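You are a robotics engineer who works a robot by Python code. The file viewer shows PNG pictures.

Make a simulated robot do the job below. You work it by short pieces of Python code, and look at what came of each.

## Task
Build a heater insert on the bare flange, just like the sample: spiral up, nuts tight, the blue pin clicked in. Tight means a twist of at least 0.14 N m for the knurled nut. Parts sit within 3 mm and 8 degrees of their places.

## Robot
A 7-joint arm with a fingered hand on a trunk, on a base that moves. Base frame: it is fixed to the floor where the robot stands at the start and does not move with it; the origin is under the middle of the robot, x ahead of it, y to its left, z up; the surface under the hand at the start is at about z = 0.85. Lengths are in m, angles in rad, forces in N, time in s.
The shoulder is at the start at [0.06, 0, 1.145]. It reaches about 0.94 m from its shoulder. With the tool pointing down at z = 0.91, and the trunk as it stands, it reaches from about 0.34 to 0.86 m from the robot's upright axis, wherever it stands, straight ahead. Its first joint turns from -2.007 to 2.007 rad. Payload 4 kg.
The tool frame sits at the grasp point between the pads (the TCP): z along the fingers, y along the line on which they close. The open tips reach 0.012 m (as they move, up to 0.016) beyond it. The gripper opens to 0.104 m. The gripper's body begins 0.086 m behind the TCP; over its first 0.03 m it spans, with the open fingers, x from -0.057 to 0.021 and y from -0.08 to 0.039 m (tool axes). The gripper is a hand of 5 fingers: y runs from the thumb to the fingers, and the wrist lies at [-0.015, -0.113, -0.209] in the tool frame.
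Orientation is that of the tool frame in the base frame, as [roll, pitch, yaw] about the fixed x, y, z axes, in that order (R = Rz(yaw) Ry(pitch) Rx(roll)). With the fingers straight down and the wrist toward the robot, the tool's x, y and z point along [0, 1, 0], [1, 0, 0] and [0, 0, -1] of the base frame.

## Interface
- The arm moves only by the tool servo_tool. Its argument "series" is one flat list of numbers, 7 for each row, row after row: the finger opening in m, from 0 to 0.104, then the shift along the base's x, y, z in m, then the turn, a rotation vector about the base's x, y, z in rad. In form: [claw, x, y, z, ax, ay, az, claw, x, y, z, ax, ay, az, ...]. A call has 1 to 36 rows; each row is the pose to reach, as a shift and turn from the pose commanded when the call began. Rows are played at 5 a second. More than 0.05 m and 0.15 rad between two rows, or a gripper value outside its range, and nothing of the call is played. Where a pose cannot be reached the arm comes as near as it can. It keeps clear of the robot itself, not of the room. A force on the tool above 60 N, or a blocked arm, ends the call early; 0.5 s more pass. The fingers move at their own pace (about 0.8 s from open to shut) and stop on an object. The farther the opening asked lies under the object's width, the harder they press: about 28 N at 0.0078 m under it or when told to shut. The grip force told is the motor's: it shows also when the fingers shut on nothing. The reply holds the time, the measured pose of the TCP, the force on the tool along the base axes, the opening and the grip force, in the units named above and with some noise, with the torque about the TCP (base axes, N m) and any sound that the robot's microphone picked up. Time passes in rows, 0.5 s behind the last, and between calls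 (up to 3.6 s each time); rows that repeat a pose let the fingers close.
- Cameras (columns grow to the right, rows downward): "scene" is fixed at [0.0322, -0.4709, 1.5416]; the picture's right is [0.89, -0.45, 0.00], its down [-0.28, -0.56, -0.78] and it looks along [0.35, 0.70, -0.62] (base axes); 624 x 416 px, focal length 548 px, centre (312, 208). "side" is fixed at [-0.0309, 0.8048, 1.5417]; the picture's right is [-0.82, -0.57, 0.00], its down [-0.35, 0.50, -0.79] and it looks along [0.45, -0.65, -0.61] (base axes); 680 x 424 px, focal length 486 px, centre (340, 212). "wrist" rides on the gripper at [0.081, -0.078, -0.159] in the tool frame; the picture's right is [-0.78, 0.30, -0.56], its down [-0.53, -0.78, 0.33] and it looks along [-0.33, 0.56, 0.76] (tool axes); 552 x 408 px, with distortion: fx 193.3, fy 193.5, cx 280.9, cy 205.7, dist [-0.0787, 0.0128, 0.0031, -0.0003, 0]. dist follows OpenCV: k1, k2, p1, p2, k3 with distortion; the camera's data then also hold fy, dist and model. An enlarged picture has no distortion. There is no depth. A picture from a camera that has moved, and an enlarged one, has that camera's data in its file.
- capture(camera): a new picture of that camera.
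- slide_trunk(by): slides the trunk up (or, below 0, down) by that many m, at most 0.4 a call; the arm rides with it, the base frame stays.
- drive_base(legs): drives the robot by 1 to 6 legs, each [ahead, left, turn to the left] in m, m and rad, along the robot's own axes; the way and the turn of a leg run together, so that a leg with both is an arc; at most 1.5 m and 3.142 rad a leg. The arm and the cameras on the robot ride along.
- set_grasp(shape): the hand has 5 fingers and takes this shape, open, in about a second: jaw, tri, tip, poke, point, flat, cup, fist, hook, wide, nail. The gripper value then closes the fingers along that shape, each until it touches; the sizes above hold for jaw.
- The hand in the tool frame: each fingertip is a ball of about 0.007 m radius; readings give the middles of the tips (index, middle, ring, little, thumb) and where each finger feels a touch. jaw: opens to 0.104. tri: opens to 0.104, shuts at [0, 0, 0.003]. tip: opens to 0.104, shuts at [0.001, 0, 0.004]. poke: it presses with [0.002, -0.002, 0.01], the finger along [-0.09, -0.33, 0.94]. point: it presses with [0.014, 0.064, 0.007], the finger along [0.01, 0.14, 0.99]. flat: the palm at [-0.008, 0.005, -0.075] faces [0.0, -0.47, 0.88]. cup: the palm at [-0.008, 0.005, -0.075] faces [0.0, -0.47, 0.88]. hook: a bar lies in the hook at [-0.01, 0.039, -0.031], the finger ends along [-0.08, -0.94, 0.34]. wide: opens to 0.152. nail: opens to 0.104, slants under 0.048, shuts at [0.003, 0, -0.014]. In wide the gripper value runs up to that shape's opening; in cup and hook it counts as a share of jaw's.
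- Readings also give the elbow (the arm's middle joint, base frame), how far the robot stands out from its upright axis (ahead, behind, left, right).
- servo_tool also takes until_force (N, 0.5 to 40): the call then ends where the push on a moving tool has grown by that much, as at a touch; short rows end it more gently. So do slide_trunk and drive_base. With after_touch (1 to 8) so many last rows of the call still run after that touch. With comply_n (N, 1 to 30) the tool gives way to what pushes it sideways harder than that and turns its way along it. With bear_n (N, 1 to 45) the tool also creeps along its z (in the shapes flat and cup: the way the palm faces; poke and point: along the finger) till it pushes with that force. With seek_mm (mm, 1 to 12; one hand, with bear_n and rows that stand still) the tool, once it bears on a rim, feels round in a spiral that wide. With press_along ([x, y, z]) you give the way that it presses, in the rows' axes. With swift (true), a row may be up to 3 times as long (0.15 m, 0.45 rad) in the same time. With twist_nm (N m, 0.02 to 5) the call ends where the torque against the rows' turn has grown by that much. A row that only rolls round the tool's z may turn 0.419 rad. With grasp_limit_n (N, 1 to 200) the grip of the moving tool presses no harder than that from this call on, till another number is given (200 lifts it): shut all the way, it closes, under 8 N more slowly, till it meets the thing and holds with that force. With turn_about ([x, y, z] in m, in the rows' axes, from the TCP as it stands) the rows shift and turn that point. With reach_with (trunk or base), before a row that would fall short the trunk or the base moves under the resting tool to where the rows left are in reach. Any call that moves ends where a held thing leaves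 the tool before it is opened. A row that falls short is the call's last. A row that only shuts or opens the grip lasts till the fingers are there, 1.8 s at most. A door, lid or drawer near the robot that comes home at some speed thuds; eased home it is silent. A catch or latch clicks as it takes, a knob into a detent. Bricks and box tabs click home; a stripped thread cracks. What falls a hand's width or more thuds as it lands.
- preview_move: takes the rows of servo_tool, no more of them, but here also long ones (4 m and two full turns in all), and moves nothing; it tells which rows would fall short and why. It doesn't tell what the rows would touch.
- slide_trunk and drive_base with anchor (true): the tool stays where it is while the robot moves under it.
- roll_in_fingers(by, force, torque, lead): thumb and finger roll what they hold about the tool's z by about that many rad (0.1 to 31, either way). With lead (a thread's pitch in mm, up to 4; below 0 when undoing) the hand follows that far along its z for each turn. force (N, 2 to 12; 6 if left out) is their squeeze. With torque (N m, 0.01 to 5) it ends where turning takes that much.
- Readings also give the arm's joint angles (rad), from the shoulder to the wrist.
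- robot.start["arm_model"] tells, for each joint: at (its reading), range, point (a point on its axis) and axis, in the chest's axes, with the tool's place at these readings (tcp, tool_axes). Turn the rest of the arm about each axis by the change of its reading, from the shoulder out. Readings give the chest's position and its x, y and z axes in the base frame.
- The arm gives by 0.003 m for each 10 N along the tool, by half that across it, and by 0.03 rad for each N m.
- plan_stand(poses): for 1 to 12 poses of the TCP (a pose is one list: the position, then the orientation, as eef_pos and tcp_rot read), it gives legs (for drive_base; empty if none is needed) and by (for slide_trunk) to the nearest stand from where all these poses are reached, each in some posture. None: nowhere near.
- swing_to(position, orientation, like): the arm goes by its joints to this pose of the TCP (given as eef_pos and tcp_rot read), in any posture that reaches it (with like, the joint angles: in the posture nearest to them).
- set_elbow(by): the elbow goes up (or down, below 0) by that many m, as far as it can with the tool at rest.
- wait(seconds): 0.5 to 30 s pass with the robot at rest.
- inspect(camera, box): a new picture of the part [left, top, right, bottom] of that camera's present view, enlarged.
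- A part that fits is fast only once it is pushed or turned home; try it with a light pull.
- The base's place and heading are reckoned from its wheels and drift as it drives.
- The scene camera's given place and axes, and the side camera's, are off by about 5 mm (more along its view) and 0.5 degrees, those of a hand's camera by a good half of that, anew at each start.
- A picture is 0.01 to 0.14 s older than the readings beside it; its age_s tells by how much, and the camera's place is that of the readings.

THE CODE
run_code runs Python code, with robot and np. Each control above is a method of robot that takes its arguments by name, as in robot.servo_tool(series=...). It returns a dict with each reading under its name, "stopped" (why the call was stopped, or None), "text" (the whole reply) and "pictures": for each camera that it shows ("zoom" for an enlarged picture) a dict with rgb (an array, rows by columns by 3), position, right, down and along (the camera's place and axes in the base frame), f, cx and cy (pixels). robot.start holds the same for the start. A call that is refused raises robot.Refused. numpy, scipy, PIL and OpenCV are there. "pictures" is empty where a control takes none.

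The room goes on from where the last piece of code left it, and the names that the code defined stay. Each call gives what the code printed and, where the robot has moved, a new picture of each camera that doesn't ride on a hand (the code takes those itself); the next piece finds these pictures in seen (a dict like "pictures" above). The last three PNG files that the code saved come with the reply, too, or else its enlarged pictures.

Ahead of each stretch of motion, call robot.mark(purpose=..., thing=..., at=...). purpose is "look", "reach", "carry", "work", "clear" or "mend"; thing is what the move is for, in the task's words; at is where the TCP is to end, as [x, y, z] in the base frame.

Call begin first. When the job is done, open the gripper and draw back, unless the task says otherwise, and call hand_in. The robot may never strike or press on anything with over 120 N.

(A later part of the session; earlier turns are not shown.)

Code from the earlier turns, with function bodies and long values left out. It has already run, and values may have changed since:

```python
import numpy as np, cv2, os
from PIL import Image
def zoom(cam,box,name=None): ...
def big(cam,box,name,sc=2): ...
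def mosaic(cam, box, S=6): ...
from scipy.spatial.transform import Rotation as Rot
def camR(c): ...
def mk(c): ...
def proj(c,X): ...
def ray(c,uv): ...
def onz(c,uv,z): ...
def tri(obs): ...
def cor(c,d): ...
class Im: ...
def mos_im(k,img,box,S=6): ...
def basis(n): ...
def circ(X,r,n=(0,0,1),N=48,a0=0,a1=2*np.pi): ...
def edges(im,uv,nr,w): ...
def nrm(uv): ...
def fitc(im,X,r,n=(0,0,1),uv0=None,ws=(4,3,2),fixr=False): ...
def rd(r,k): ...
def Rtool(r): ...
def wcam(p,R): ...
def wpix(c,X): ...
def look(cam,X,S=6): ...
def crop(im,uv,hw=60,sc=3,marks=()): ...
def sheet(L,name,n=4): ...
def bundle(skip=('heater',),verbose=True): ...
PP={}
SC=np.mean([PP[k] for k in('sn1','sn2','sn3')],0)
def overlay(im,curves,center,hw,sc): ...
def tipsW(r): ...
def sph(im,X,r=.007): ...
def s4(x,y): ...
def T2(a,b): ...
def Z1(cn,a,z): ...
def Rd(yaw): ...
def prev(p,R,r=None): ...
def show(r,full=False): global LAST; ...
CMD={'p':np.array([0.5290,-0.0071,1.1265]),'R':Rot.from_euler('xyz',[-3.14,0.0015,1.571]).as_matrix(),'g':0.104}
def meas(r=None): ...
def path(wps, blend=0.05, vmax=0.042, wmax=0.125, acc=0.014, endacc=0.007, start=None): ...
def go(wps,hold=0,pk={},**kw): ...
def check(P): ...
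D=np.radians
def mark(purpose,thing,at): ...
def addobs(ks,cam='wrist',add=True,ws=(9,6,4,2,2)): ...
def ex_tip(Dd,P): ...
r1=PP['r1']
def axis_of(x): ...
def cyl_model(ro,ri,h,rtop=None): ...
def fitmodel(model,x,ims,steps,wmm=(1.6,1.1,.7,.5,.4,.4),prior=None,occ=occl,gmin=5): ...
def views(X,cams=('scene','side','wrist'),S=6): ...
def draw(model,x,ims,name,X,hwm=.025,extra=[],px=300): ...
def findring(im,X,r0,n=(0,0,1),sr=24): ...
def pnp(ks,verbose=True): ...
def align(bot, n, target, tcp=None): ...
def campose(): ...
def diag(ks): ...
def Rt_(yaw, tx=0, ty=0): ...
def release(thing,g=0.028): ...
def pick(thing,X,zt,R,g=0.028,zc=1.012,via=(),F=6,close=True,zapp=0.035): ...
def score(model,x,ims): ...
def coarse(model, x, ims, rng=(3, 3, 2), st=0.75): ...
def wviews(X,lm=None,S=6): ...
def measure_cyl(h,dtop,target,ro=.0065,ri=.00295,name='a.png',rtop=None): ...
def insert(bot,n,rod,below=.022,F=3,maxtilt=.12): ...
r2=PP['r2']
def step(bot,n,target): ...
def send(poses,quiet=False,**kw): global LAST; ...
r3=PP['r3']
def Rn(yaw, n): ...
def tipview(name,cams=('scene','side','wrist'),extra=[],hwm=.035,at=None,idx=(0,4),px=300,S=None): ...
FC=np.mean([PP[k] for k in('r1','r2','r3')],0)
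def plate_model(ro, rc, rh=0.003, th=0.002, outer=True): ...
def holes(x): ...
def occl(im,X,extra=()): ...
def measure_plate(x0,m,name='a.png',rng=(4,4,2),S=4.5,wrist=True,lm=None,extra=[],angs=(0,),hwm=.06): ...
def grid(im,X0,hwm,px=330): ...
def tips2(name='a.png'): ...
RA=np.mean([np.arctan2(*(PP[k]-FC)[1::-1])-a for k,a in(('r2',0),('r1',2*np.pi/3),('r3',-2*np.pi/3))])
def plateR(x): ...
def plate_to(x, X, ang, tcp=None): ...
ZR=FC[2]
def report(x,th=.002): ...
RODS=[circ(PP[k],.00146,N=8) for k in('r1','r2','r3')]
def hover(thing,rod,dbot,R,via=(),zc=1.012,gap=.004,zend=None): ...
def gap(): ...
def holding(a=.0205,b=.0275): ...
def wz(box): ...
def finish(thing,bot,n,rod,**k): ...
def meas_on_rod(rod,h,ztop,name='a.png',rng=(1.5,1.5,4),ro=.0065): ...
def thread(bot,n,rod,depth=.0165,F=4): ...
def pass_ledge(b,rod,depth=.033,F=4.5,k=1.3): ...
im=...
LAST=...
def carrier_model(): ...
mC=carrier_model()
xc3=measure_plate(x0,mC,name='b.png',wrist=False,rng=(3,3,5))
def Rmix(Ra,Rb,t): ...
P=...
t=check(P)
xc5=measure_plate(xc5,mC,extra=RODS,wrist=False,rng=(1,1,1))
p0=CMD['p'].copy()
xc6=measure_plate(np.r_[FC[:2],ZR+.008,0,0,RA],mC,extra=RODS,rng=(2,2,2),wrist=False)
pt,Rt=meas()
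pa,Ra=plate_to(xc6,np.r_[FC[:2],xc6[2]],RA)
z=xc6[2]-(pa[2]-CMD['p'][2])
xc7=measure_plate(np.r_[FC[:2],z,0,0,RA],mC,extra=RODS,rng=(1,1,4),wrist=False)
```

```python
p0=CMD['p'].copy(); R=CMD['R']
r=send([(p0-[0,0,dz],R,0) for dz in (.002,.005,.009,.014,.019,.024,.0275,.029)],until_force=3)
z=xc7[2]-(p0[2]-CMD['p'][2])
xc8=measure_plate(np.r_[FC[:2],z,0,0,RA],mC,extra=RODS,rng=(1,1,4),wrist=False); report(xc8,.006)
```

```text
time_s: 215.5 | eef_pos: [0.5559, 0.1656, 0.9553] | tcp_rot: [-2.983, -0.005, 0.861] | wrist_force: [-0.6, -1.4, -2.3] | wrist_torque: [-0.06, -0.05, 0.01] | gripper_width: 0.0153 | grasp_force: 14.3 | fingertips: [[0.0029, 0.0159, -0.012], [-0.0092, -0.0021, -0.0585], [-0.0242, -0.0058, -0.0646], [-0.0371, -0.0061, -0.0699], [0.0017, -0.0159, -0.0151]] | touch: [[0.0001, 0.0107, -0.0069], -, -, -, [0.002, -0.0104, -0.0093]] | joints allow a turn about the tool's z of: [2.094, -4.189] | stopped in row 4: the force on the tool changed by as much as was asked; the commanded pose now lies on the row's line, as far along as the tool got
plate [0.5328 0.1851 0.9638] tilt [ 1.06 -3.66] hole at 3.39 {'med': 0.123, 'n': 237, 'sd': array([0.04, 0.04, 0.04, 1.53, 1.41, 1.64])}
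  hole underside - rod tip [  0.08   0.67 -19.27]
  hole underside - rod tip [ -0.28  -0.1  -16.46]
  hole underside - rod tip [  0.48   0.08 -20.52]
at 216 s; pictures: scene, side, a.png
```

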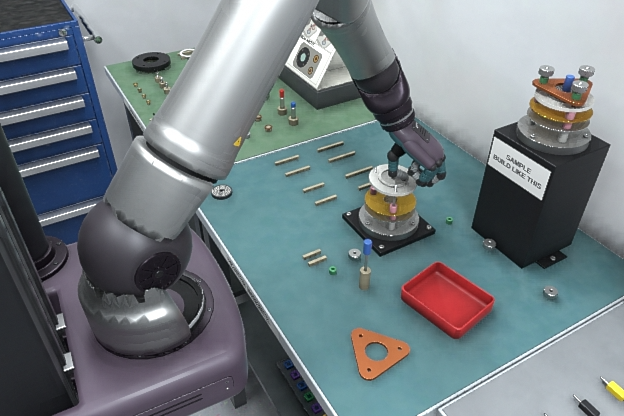

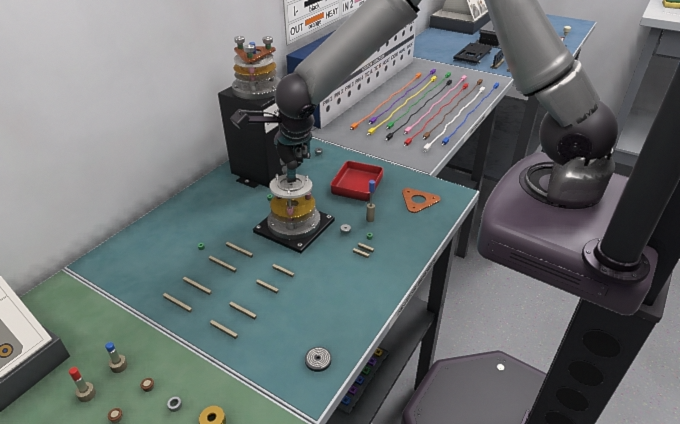

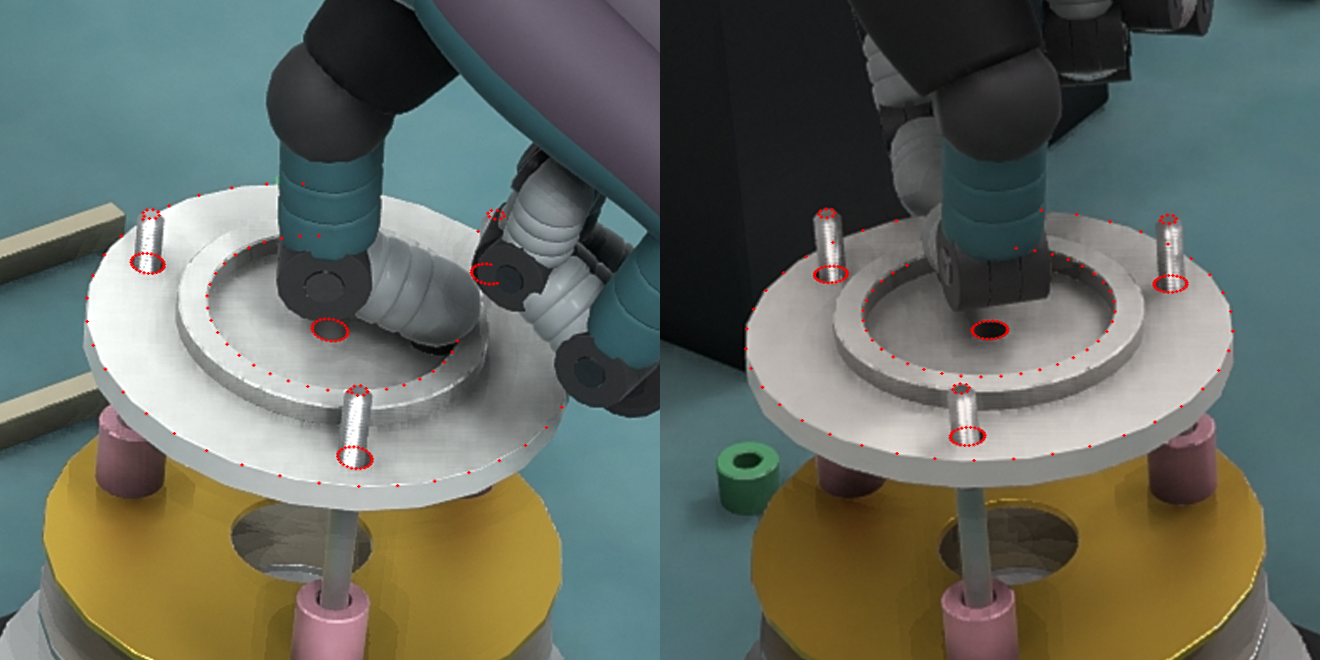

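```python
mark('mend','white carrier',CMD['p']-[0,0,.027])
pa,Ra=plate_to(xc8,np.r_[FC[:2],ZR-.0185+.006],RA)
r=send([(pa,Ra,0)]*2)
xc9=measure_plate(np.r_[FC[:2],ZR-.0125,0,0,RA],mC,extra=RODS,rng=(1,1,2),wrist=False); report(xc9,.006)
```

```text
time_s: 216.1 | eef_pos: [0.5562, 0.1649, 0.9563] | tcp_rot: [-3.034, 0.027, 0.851] | wrist_force: [-0.5, -0.2, -0.8] | wrist_torque: [-0.03, -0.06, 0.0] | gripper_width: 0.0149 | grasp_force: 13.7 | fingertips: [[0.0029, 0.0159, -0.012], [-0.0092, -0.0021, -0.0585], [-0.0242, -0.0058, -0.0646], [-0.0371, -0.0061, -0.0699], [0.0017, -0.0159, -0.0151]] | touch: [[0.0007, 0.0112, -0.0065], -, -, -, [-0.0001, -0.0111, -0.0075]] | joints allow a turn about the tool's z of: [1.92, -4.363]
plate [0.5327 0.1852 0.9634] tilt [-0.17  0.37] hole at 2.34 {'med': 0.121, 'n': 246, 'sd': array([0.04, 0.04, 0.04, 1.6 , 1.4 , 1.75])}
  hole underside - rod tip [  0.2   -0.36 -19.07]
  hole underside - rod tip [  0.35   0.01 -19.43]
  hole underside - rod tip [ -0.03  -0.01 -19.03]
at 216 s; pictures: scene, side, a.png
```

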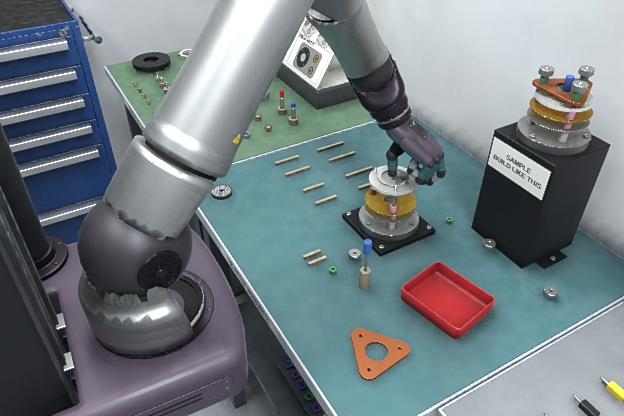

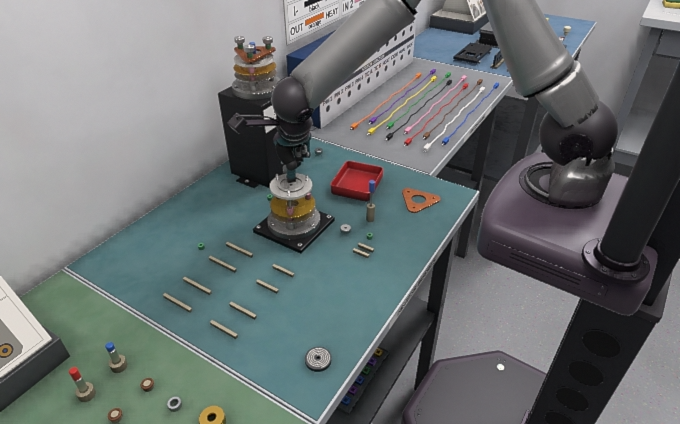

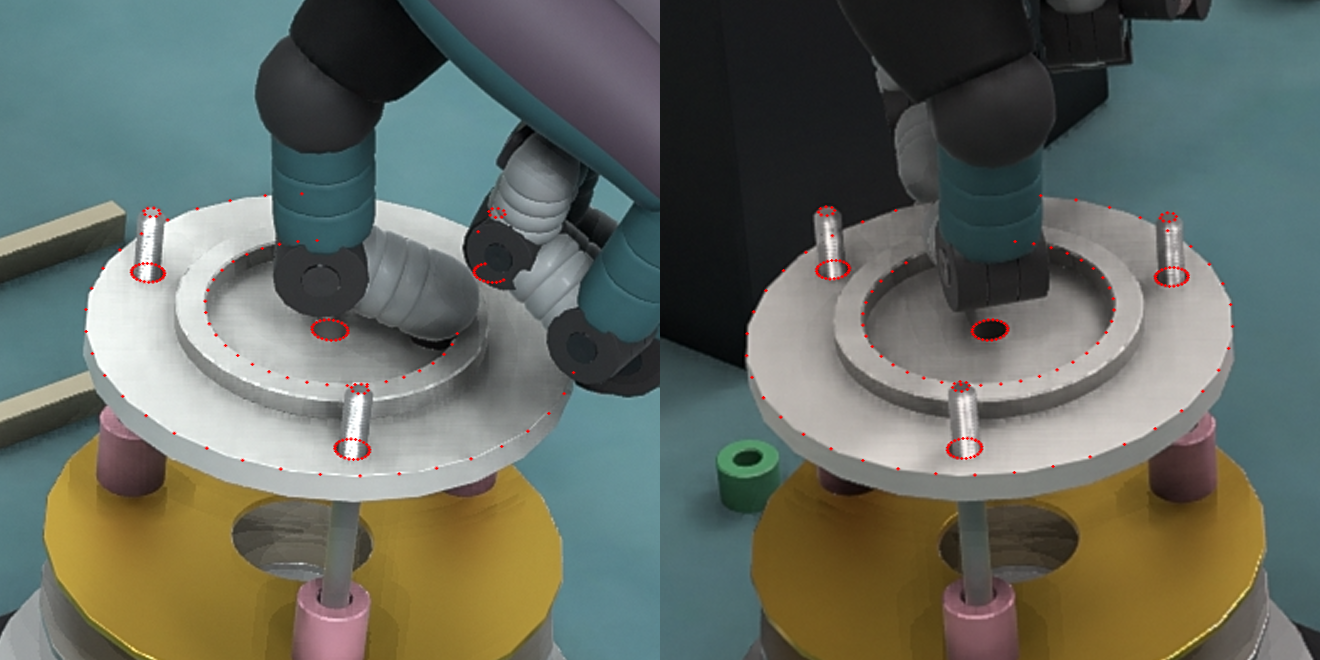

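```python
pa,Ra=plate_to(xc9,np.r_[FC[:2],xc9[2]],RA-D(.08))
r=send([(pa-[0,0,dz],Ra,0) for dz in (.0006,.0012,.0018,.0024,.003)],until_force=3)
xc10=measure_plate(np.r_[FC[:2],xc9[2]-.002,0,0,RA],mC,extra=RODS,rng=(1,1,2),wrist=False); report(xc10,.006)
```

```text
time_s: 217.3 | eef_pos: [0.5553, 0.1648, 0.9523] | tcp_rot: [-3.029, 0.031, 0.859] | wrist_force: [0.2, 1.1, -2.1] | wrist_torque: [-0.04, -0.01, 0.02] | gripper_width: 0.0149 | grasp_force: 13.9 | fingertips: [[0.0029, 0.0159, -0.012], [-0.0092, -0.0021, -0.0585], [-0.0242, -0.0058, -0.0646], [-0.0371, -0.0061, -0.0699], [0.0017, -0.0159, -0.0151]] | touch: [[0.0002, 0.0113, -0.0056], -, -, -, [0.0001, -0.0108, -0.008]] | joints allow a turn about the tool's z of: [1.92, -4.363]
plate [0.5326 0.1855 0.9607] tilt [-0.27  1.  ] hole at 2.55 {'med': 0.136, 'n': 248, 'sd': array([0.04, 0.04, 0.04, 1.76, 1.47, 1.71])}
  hole underside - rod tip [  0.11  -0.03 -21.75]
  hole underside - rod tip [  0.16   0.13 -22.52]
  hole underside - rod tip [  0.01   0.14 -21.43]
at 217 s; pictures: scene, side, a.png
```

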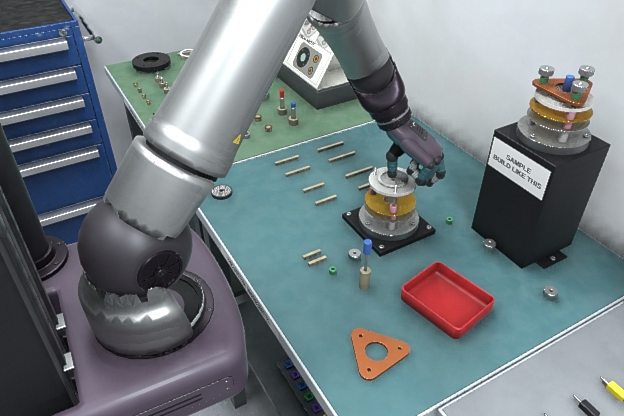

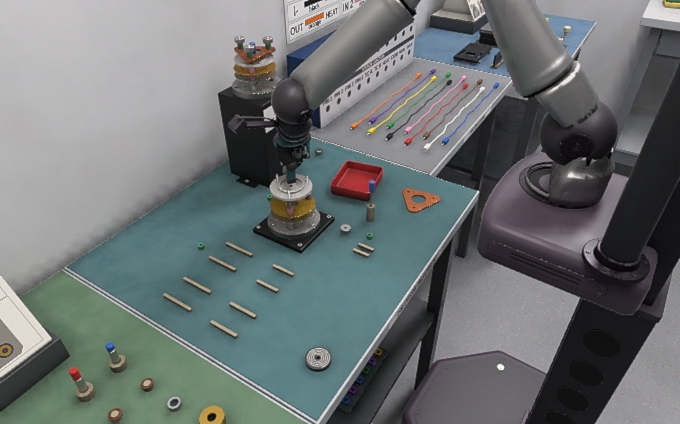

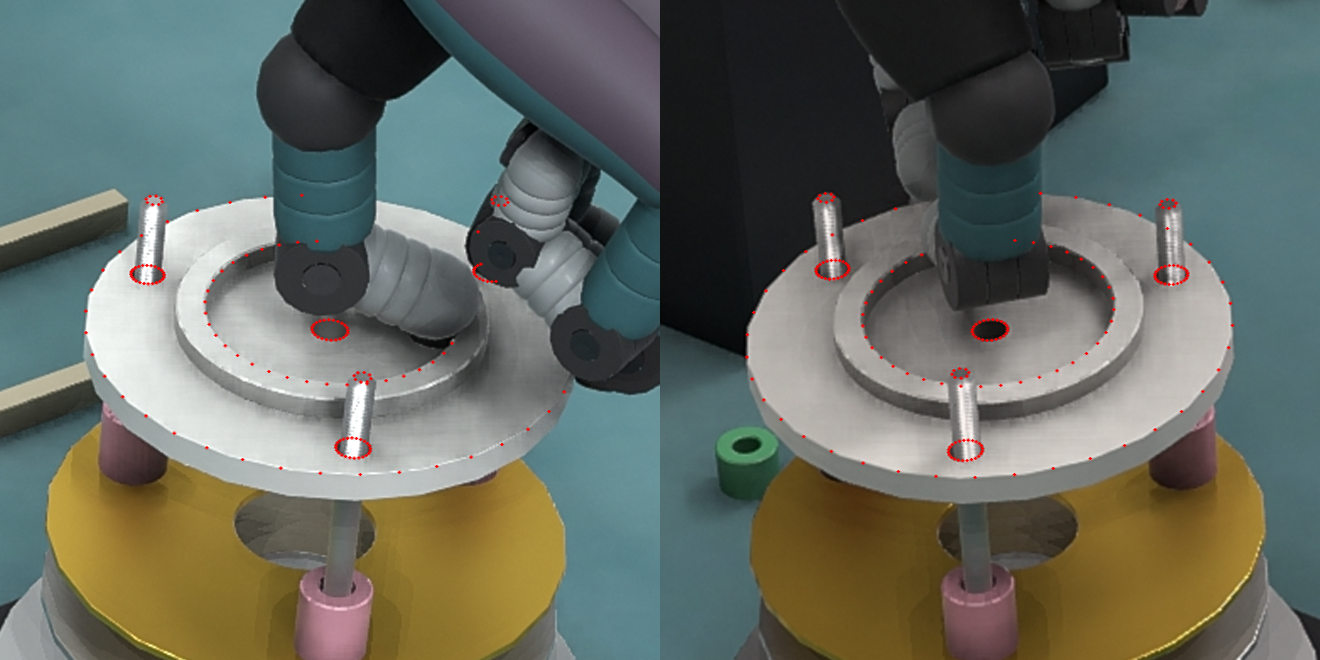

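```python
mark('carry','white carrier',CMD['p']-[0,0,.024])
pa,Ra=plate_to(xc10,np.r_[FC[:2],xc10[2]],RA)
r=send([(pa-[0,0,dz],Ra,0) for dz in (.002,.005,.009,.014,.019,.022,.0235)],until_force=4)
xc11=measure_plate(np.r_[FC[:2],xc10[2]-(pa[2]-CMD['p'][2]),0,0,RA],mC,extra=RODS,rng=(1,1,3),wrist=False); report(xc11,.006)
if xc11[2]<.9395:
    p0=CMD['p'].copy(); R=CMD['R']; mark('clear','white carrier',[p0[0],p0[1],1.005])
    P=[(p0,R,.03)]+path([([p0[0],p0[1],1.005],None,.03)],start=(p0,R,.03),acc=.006,vmax=.03)
    r=send(P)
    xc12=measure_plate(np.r_[FC[:2],.9364,0,0,RA],mC,extra=RODS,rng=(1,1,3),wrist=False,hwm=.075)
```

```text
time_s: 219.0 | eef_pos: [0.555, 0.164, 0.9285] | tcp_rot: [-3.017, 0.02, 0.862] | wrist_force: [0.0, 0.7, -1.4] | wrist_torque: [-0.04, -0.02, -0.01] | gripper_width: 0.0148 | grasp_force: 13.8 | fingertips: [[0.0029, 0.0159, -0.012], [-0.0092, -0.0021, -0.0585], [-0.0242, -0.0058, -0.0646], [-0.0371, -0.0061, -0.0699], [0.0017, -0.0159, -0.0151]] | touch: [[0.0008, 0.011, -0.0061], -, -, -, [0.0, -0.0106, -0.0077]] | joints allow a turn about the tool's z of: [2.094, -4.363]
plate [0.5324 0.1854 0.9367] tilt [-0.29  0.13] hole at 2.7 {'med': 0.11, 'n': 239, 'sd': array([0.04, 0.04, 0.04, 1.64, 1.47, 1.71])}
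  hole underside - rod tip [ -0.12   0.08 -45.69]
  hole underside - rod tip [ -0.15   0.11 -46.04]
  hole underside - rod tip [ -0.14   0.11 -45.89]
time_s: 221.6 | eef_pos: [0.5542, 0.163, 1.003] | tcp_rot: [-3.017, 0.02, 0.862] | wrist_force: [-0.6, -0.3, -0.1] | wrist_torque: [0.0, 0.04, 0.0] | gripper_width: 0.0298 | grasp_force: 0.0 | fingertips: [[0.0016, 0.0215, -0.0134], [-0.0091, -0.005, -0.0467], [-0.0246, -0.0069, -0.0557], [-0.0362, -0.0086, -0.0622], [0.0022, -0.023, -0.0148]] | joints allow a turn about the tool's z of: [1.92, -3.665]
plate [0.5328 0.1857 0.9365] tilt [ 0.03 -0.  ] hole at 2.77 {'med': 0.091, 'n': 307, 'sd': array([0.04, 0.03, 0.03, 1.26, 1.29, 1.55])}
at 222 s; pictures: scene, side, a.png
```

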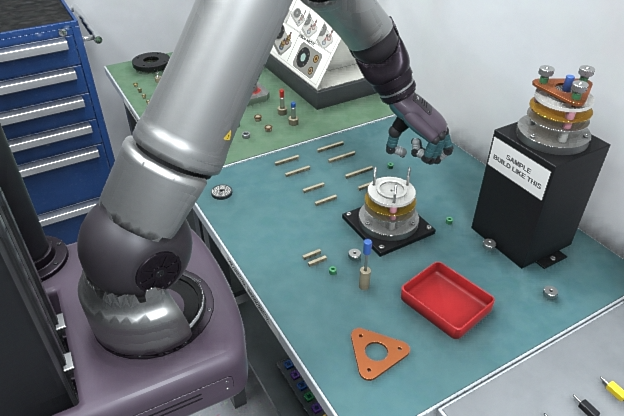

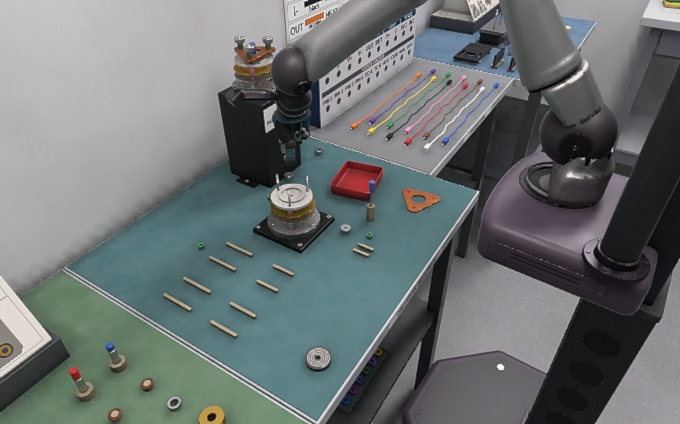

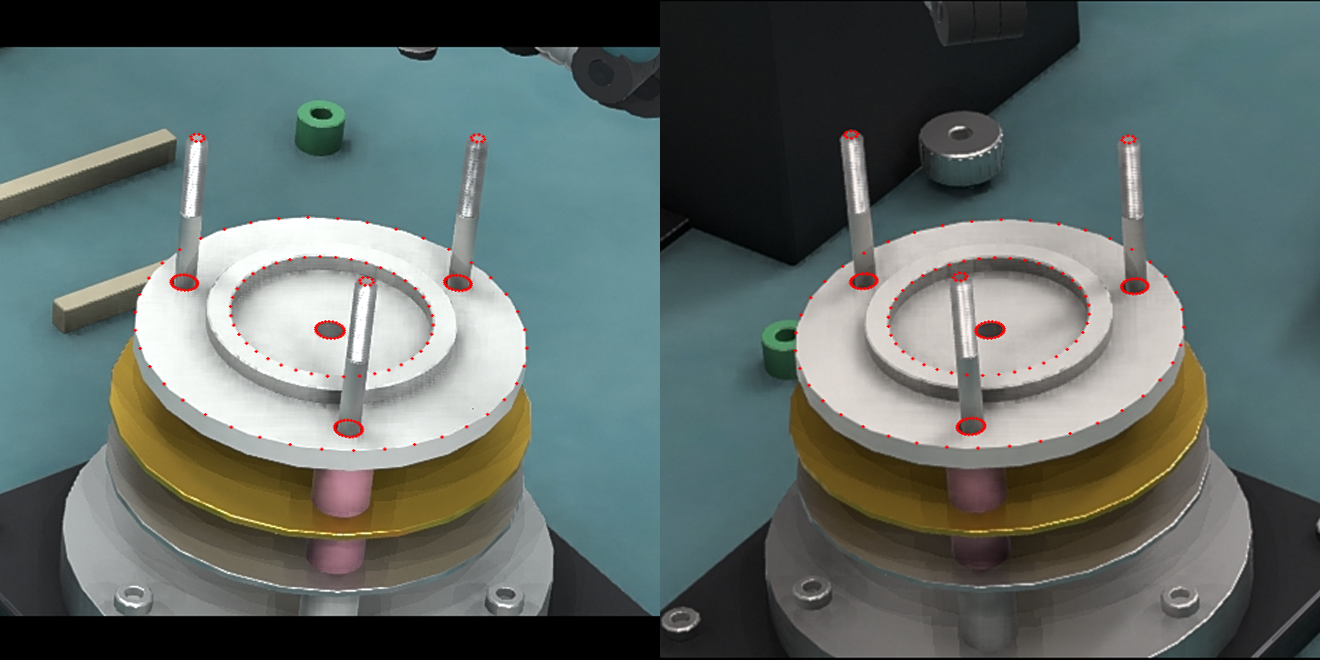

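```python
HX=np.array([0.2820,0.4310,0.859])
def heater_model(ro,h,rt):
    base=cyl_model(ro,.0033,h,rt)
    return base
def hm(x,im): return cyl_model(x[3],.0033,x[4],x[5])(np.r_[x[:3],0,0],im)
ims=views(HX,cams=('scene','side'))
x,info=fitmodel(hm,np.r_[HX,.022,.009,.0215],ims,[1e-3]*6,wmm=(1.5,1.1,.7,.5,.4)); print(x,info)
draw(hm,x,ims,'a.png',HX,hwm=.035)
def topview(im,X,hw=.025,px=600):
    g=np.linspace(-hw,hw,px); P=np.stack([X[0]-g[:,None]+0*g[None],X[1]-g[None]+0*g[:,None],np.full((px,px),X[2])],-1)
    uv=proj(im.c,P).astype(np.float32); return cv2.remap(im.rgb,uv[...,0]-.5,uv[...,1]-.5,cv2.INTER_CUBIC)
SC=np.mean([PP[k] for k in('sn1','sn2','sn3')],0); SH=np.r_[SC[:2],SC[2]-.029]
sheet([topview(ims[1],x[:3]),topview(look('scene',SH),SH),topview(look('side',SH),SH)],'b.png',3)
OX=np.mean([PP[k] for k in('o1','o2','o3')],0); OA=np.arctan2(*(PP['o1']-OX)[1::-1]); print(OX,np.degrees(OA))
im=look('scene',OX,S=4.5); print(fitc(im,OX,.015,ws=(8,4,2,2))[1:]); Image.fromarray(topview(im,OX,.06,720)).save('c.png')
```

```text
Traceback (most recent call last):
  File "code88", line 8, in <module>
    x,info=fitmodel(hm,np.r_[HX,.022,.009,.0215],ims,[1e-3]*6,wmm=(1.5,1.1,.7,.5,.4)); print(x,info)
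           ~~~~~~~~^^^^^^^^^^^^^^^^^^^^^^^^^^^^^^^^^^^^^^^^^^^^^^^^^^^^^^^^^^^^^^^^^^
  File "code19", line 38, in fitmodel
    J=np.stack([((proj(c,model(x+np.eye(len(x))[j]*steps[j],im)[0])-uv)*nr).sum(1) for j in range(len(x))],1)
                  ~~~~~~~~~~~~~~~~~~~~~~~~~~~~~~~~~~~~~~~~~~~~~~~~~^~~
ValueError: operands could not be broadcast together with shapes (106,2) (104,2)
at 222 s; pictures: 871_zoom.png, 872_zoom.png
```

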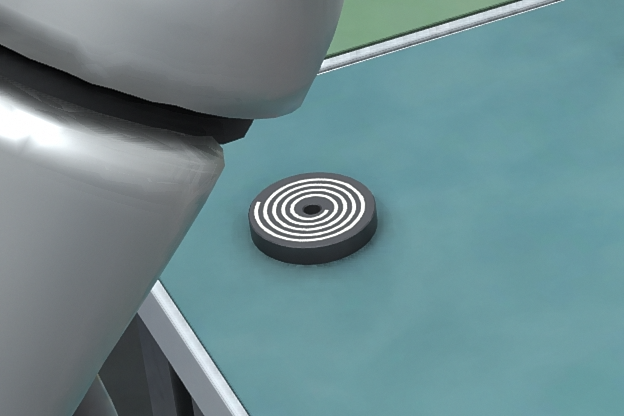

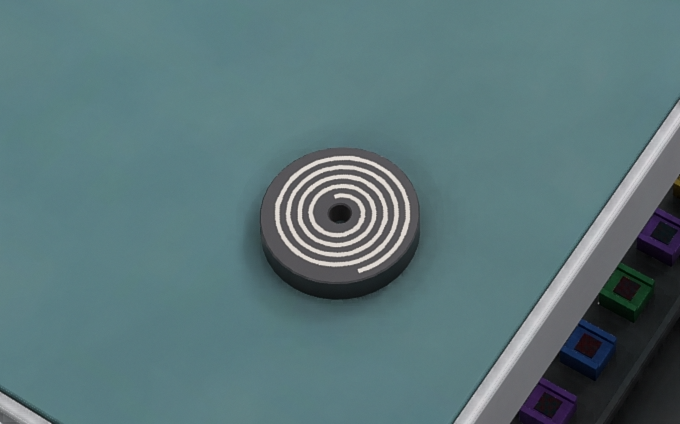

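```python
import inspect as _i
from PIL import Image
a=robot.capture(camera='scene')['pictures']['scene']['rgb']; b=robot.capture(camera='side')['pictures']['side']['rgb']
Image.fromarray(a).resize((1248,832),Image.LANCZOS).save('a.png'); Image.fromarray(b).resize((1360,848),Image.LANCZOS).save('b.png')
```

```text
at 222 s; pictures: a.png, b.png
```

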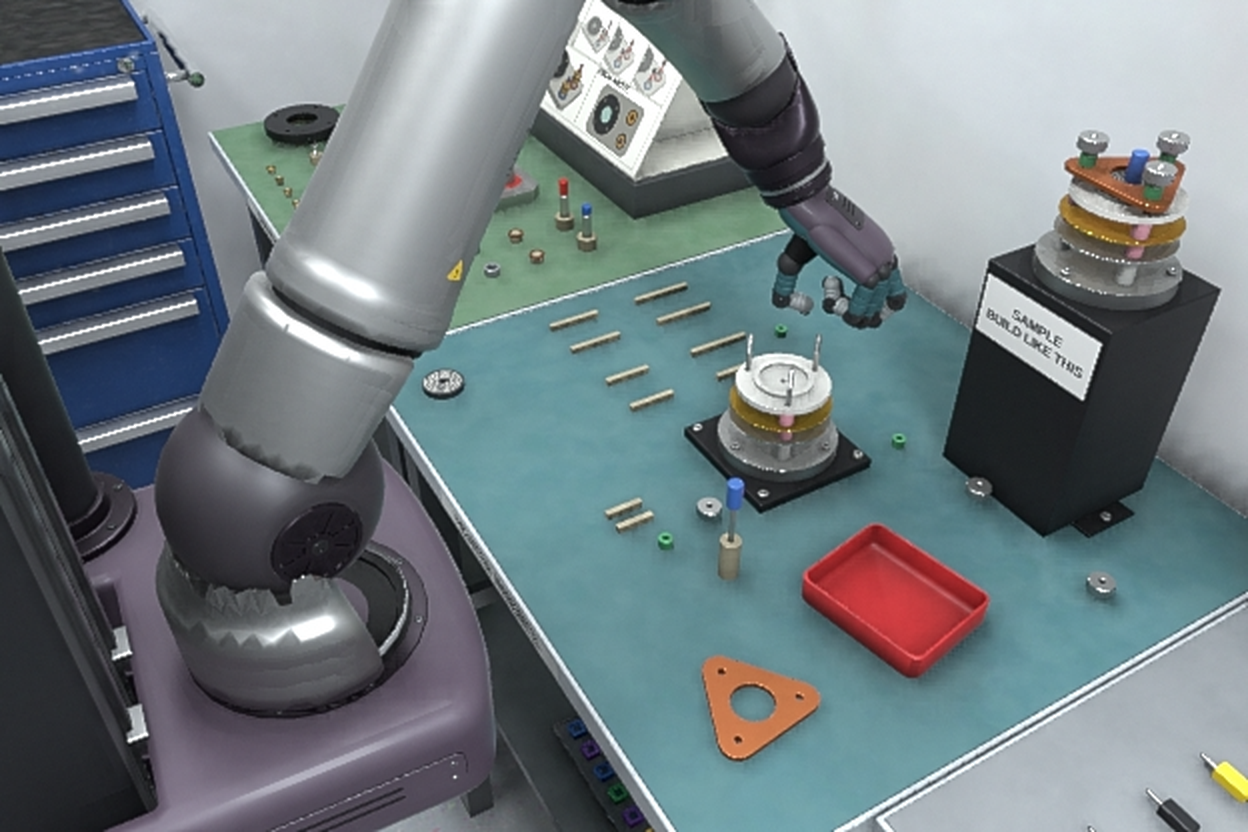

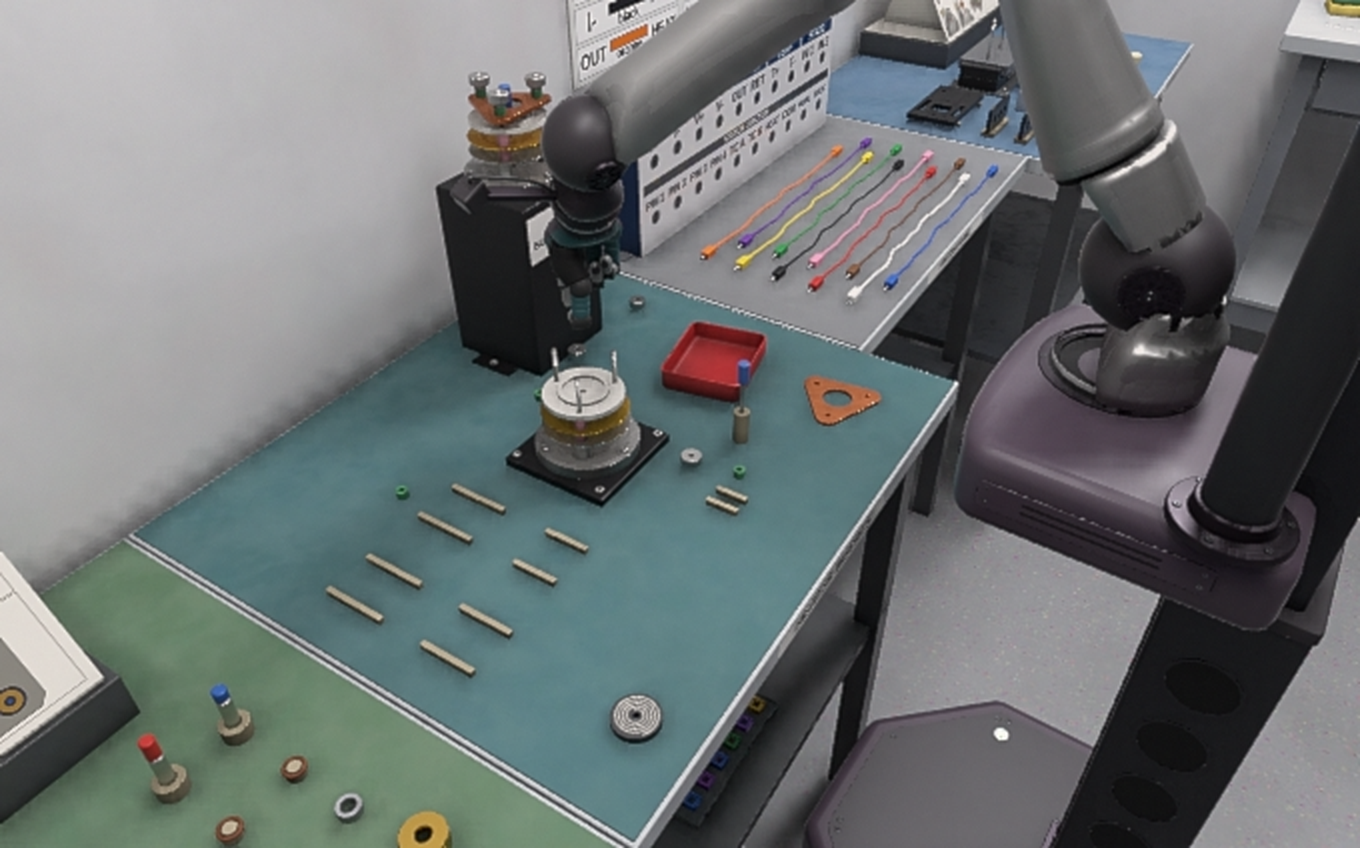

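```python
Xh=np.array([.282,.431,.859])
ims=views(Xh,cams=('scene','side'))
L=[]
for im in ims:
    hw=im.c['f']*.035/np.linalg.norm(im.c['p']-Xh); L.append(overlay(im,[],Xh,hw,350/hw))
sheet(L,'a.png',2)
Xs=np.array([.739,.045,1.165])
ims2=views(Xs,cams=('scene','side'),S=5)
L=[]
for im in ims2:
    hw=im.c['f']*.06/np.linalg.norm(im.c['p']-Xs); L.append(overlay(im,[],Xs,hw,400/hw))
sheet(L,'b.png',2)
```

```text
at 222 s; pictures: a.png, b.png
```

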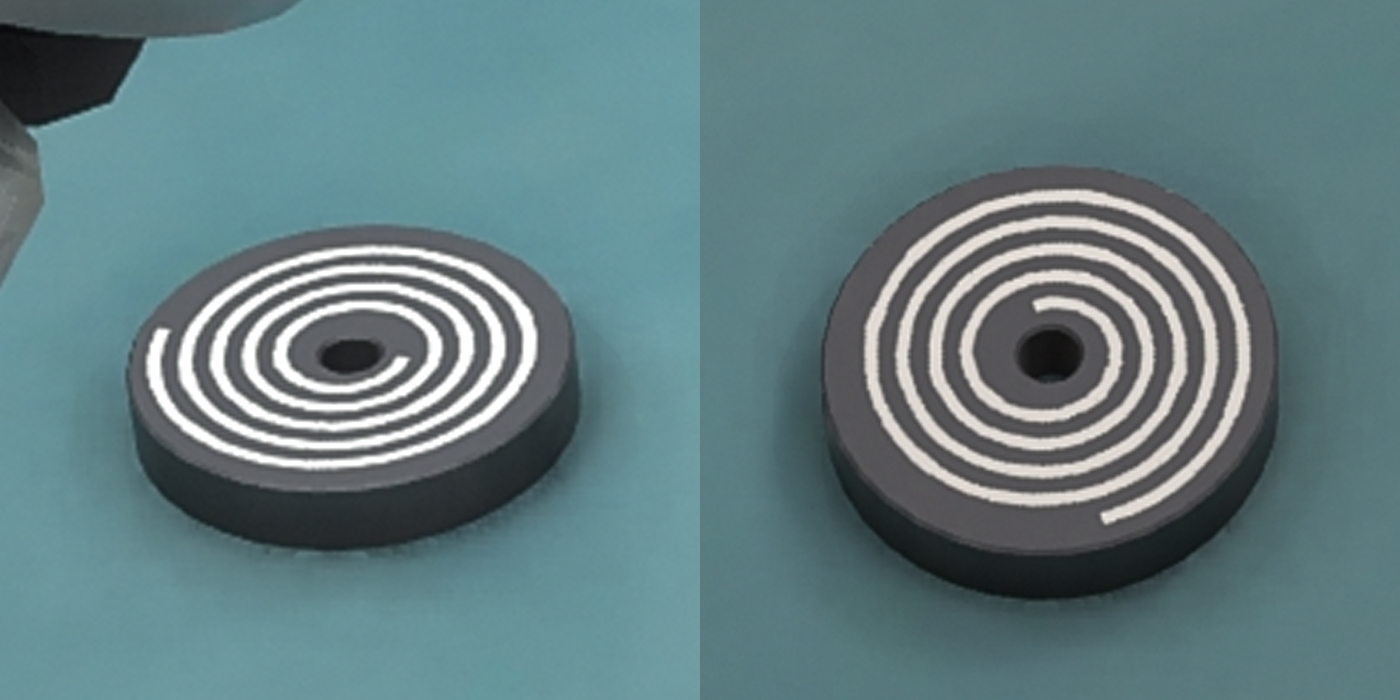

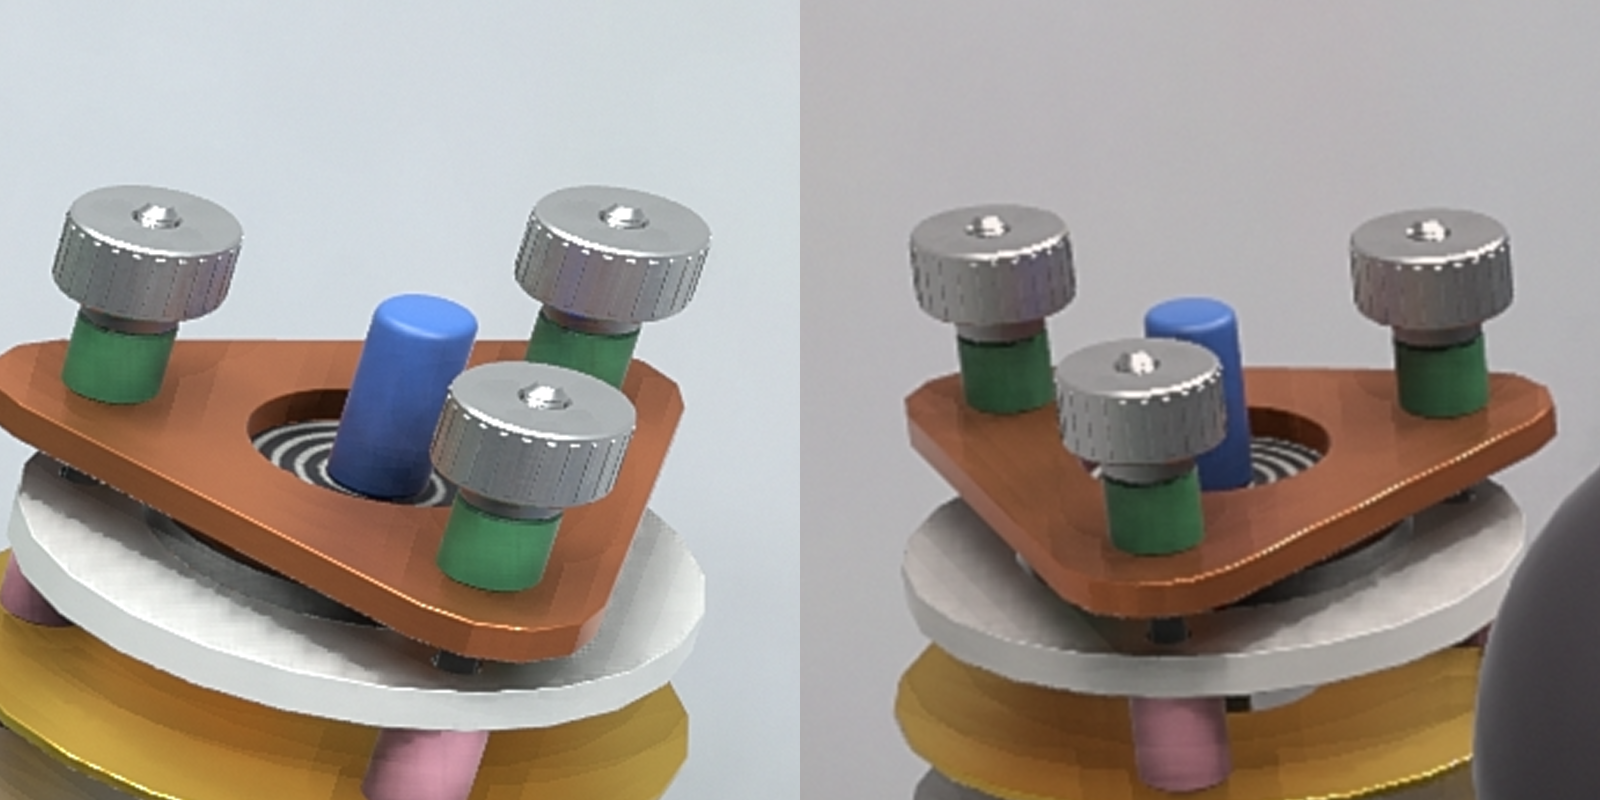

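```python
def hmodel(ro=None,h=None,ri=.003):
    def f(x,im):
        if ro is None: X=x[:3]; n=np.array([0,0,1.]); r0=x[3]; hh=x[4]
        else: X=x[:3]; n=axis_of(x); r0=ro; hh=h
        a,b,_=basis(n); v=im.c['p']-X; v-=n*(v@n); v/=np.linalg.norm(v); s_=np.cross(n,v); Pn=[];Tn=[]
        t=np.linspace(1.5,2*np.pi-1.5,30); Pn.append(X+r0*(np.outer(np.cos(t),v)+np.outer(np.sin(t),s_))); Tn.append(-np.outer(np.sin(t),v)+np.outer(np.cos(t),s_))
        t=np.linspace(-1.3,1.3,24); Pn.append(X-.0004*n+r0*(np.outer(np.cos(t),v)+np.outer(np.sin(t),s_))); Tn.append(-np.outer(np.sin(t),v)+np.outer(np.cos(t),s_))
        t=np.linspace(0,2*np.pi,24,endpoint=False); Pn.append(X+ri*(np.outer(np.cos(t),a)+np.outer(np.sin(t),b))); Tn.append(-np.outer(np.sin(t),a)+np.outer(np.cos(t),b))
        hs=np.linspace(.15,.85,6)*hh
        for sg in(1,-1): Pn.append(X+sg*r0*s_-np.outer(hs,n)); Tn.append(np.tile(n,(len(hs),1)))
        t=np.linspace(-1.4,1.4,26); Pn.append(X-(hh-.0002)*n+r0*(np.outer(np.cos(t),v)+np.outer(np.sin(t),s_))); Tn.append(-np.outer(np.sin(t),v)+np.outer(np.cos(t),s_))
        return np.vstack(Pn),np.vstack(Tn)
    return f
hm=hmodel()
xh,info=fitmodel(hm,[.282,.431,.859,.022,.009],ims,[1e-3]*5,wmm=(1.2,.8,.6,.5,.4))
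print(xh,info); draw(hm,xh,ims,'a.png',Xh,hwm=.03,px=350)
def topview(im,X,hw=.025,N=400,n=(0,0,1)):
    g=(np.arange(N)+.5)/N*2*hw-hw; a,b,_=basis(n)
    P=np.asarray(X)+g[None,:,None]*np.array([1,0,0.])-g[:,None,None]*np.array([0,1,0.])
    return np.clip(im.samp(proj(im.c,P)),0,255).astype(np.uint8)
print(basis([0,0,1.]))
Xsh=np.r_[np.mean([PP[k] for k in('sn1','sn2','sn3')],0)[:2],1.1822-.029]
ims3=views(Xsh,cams=('scene','side'))
sheet([topview(i,xh[:3]) for i in ims]+[topview(i,Xsh) for i in ims3],'b.png',4)
Xo=np.array([.3526,-.0565,.8555]); imo=views(Xo,cams=('scene','side'),S=5)
sheet([topview(i,Xo,.06,600) for i in imo],'c.png',2)
```

```text
[0.282  0.4311 0.8583 0.0218 0.0077] {'med': 0.08, 'n': 223, 'sd': array([0.04, 0.04, 0.05, 0.03, 0.1 ])}
(array([1., 0., 0.]), array([0., 1., 0.]), array([0., 0., 1.]))
at 222 s; pictures: a.png, b.png, c.png
```

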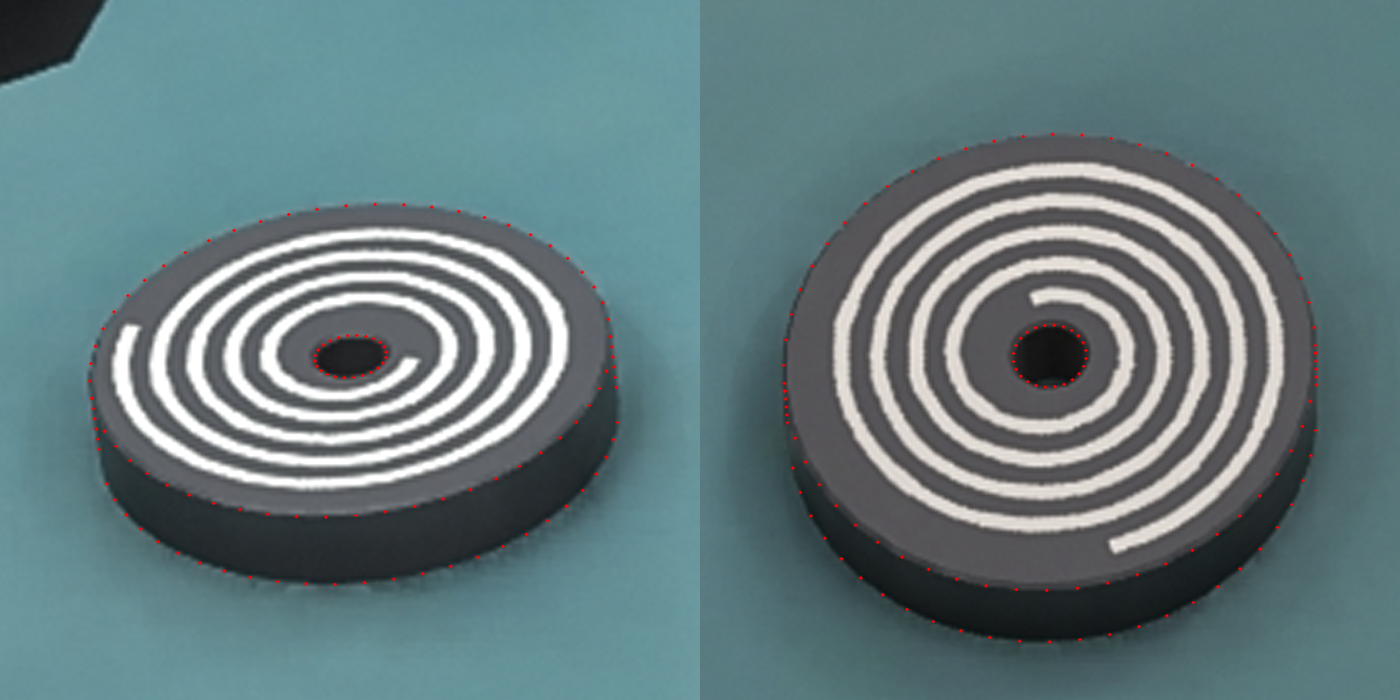

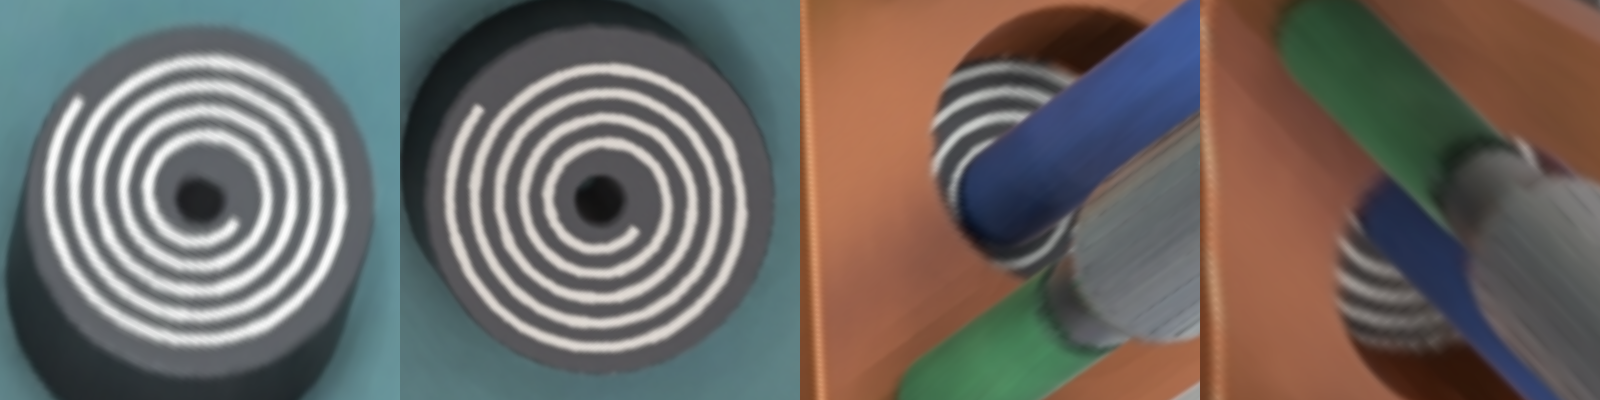

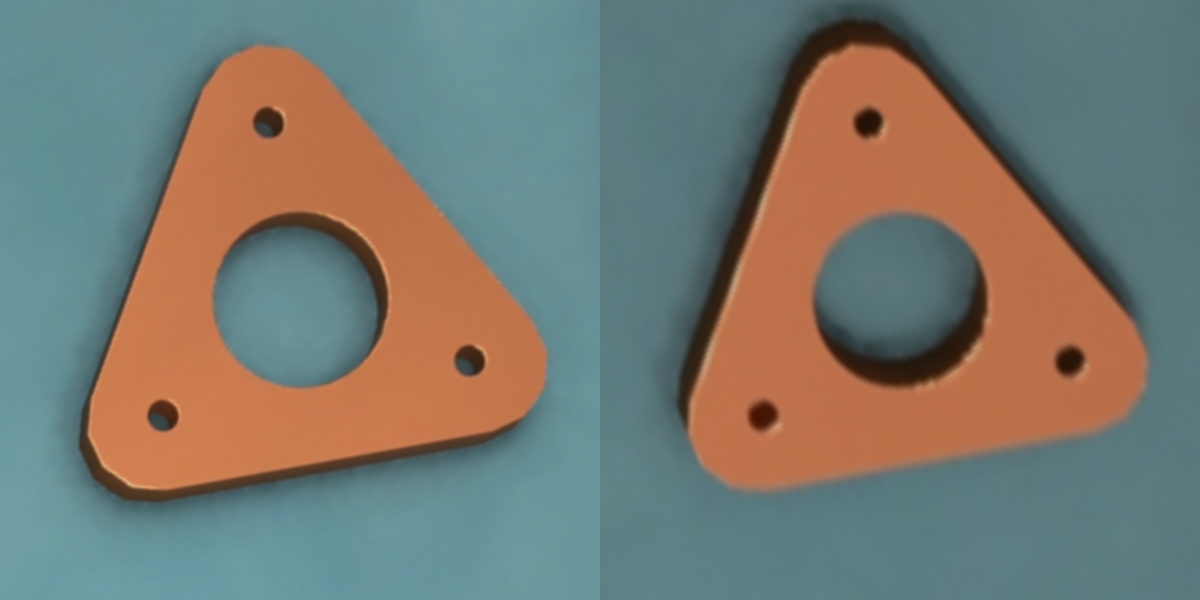

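```python
HX=xh[:3].copy(); PP['heater']=HX
pt,Rt=meas()
def rods_tool(phi,ty=0,tx=0,piv=np.array([.002,0,-.0065]),zp=.9408):
    R=Rt_(phi,tx,ty); out=[]
    for r_ in (r1,r2,r3):
        pts=np.array([np.r_[r_[:2],z] for z in np.arange(.9365,.9767,.002)])
        out.append((pts-np.r_[FC[:2],zp])@R+piv)
    return out
L=[]
for phi,ty in ((-27.3,0),(-22,-12),(-22,12)):
    Rs=rods_tool(phi,ty); print(phi,ty,[np.round(a[-1]*1000,1) for a in Rs])
Rs=rods_tool(-27.3)
X=pt+Rt@np.array([-.01,0,-.04])
for cn in('scene','side'):
    im=look(cn,X,S=5); hw=im.c['f']*.07/np.linalg.norm(im.c['p']-X)
    L.append(overlay(im,[pt+a@Rt.T for a in Rs]+[tipsW(LAST)],X,hw,400/hw))
sheet(L,'a.png',2)
Image.fromarray(cv2.resize(robot.capture(camera='wrist')['pictures']['wrist']['rgb'],None,fx=2,fy=2,interpolation=cv2.INTER_CUBIC)).save('b.png')
```

```text
-27.3 0 [array([ 20. , -31.2, -42.2]), array([ 20. ,  31.2, -42.2]), array([-34. ,   0. , -42.2])]
-22 -12 [array([ 14.9, -29.4, -45.7]), array([  9.3,  32.7, -44.6]), array([-40.5,  -3.3, -34. ])]
-22 12 [array([ 29.8, -29.4, -37.1]), array([ 24.1,  32.7, -38.3]), array([-25.6,  -3.3, -48.9])]
at 222 s; pictures: a.png, b.png
```

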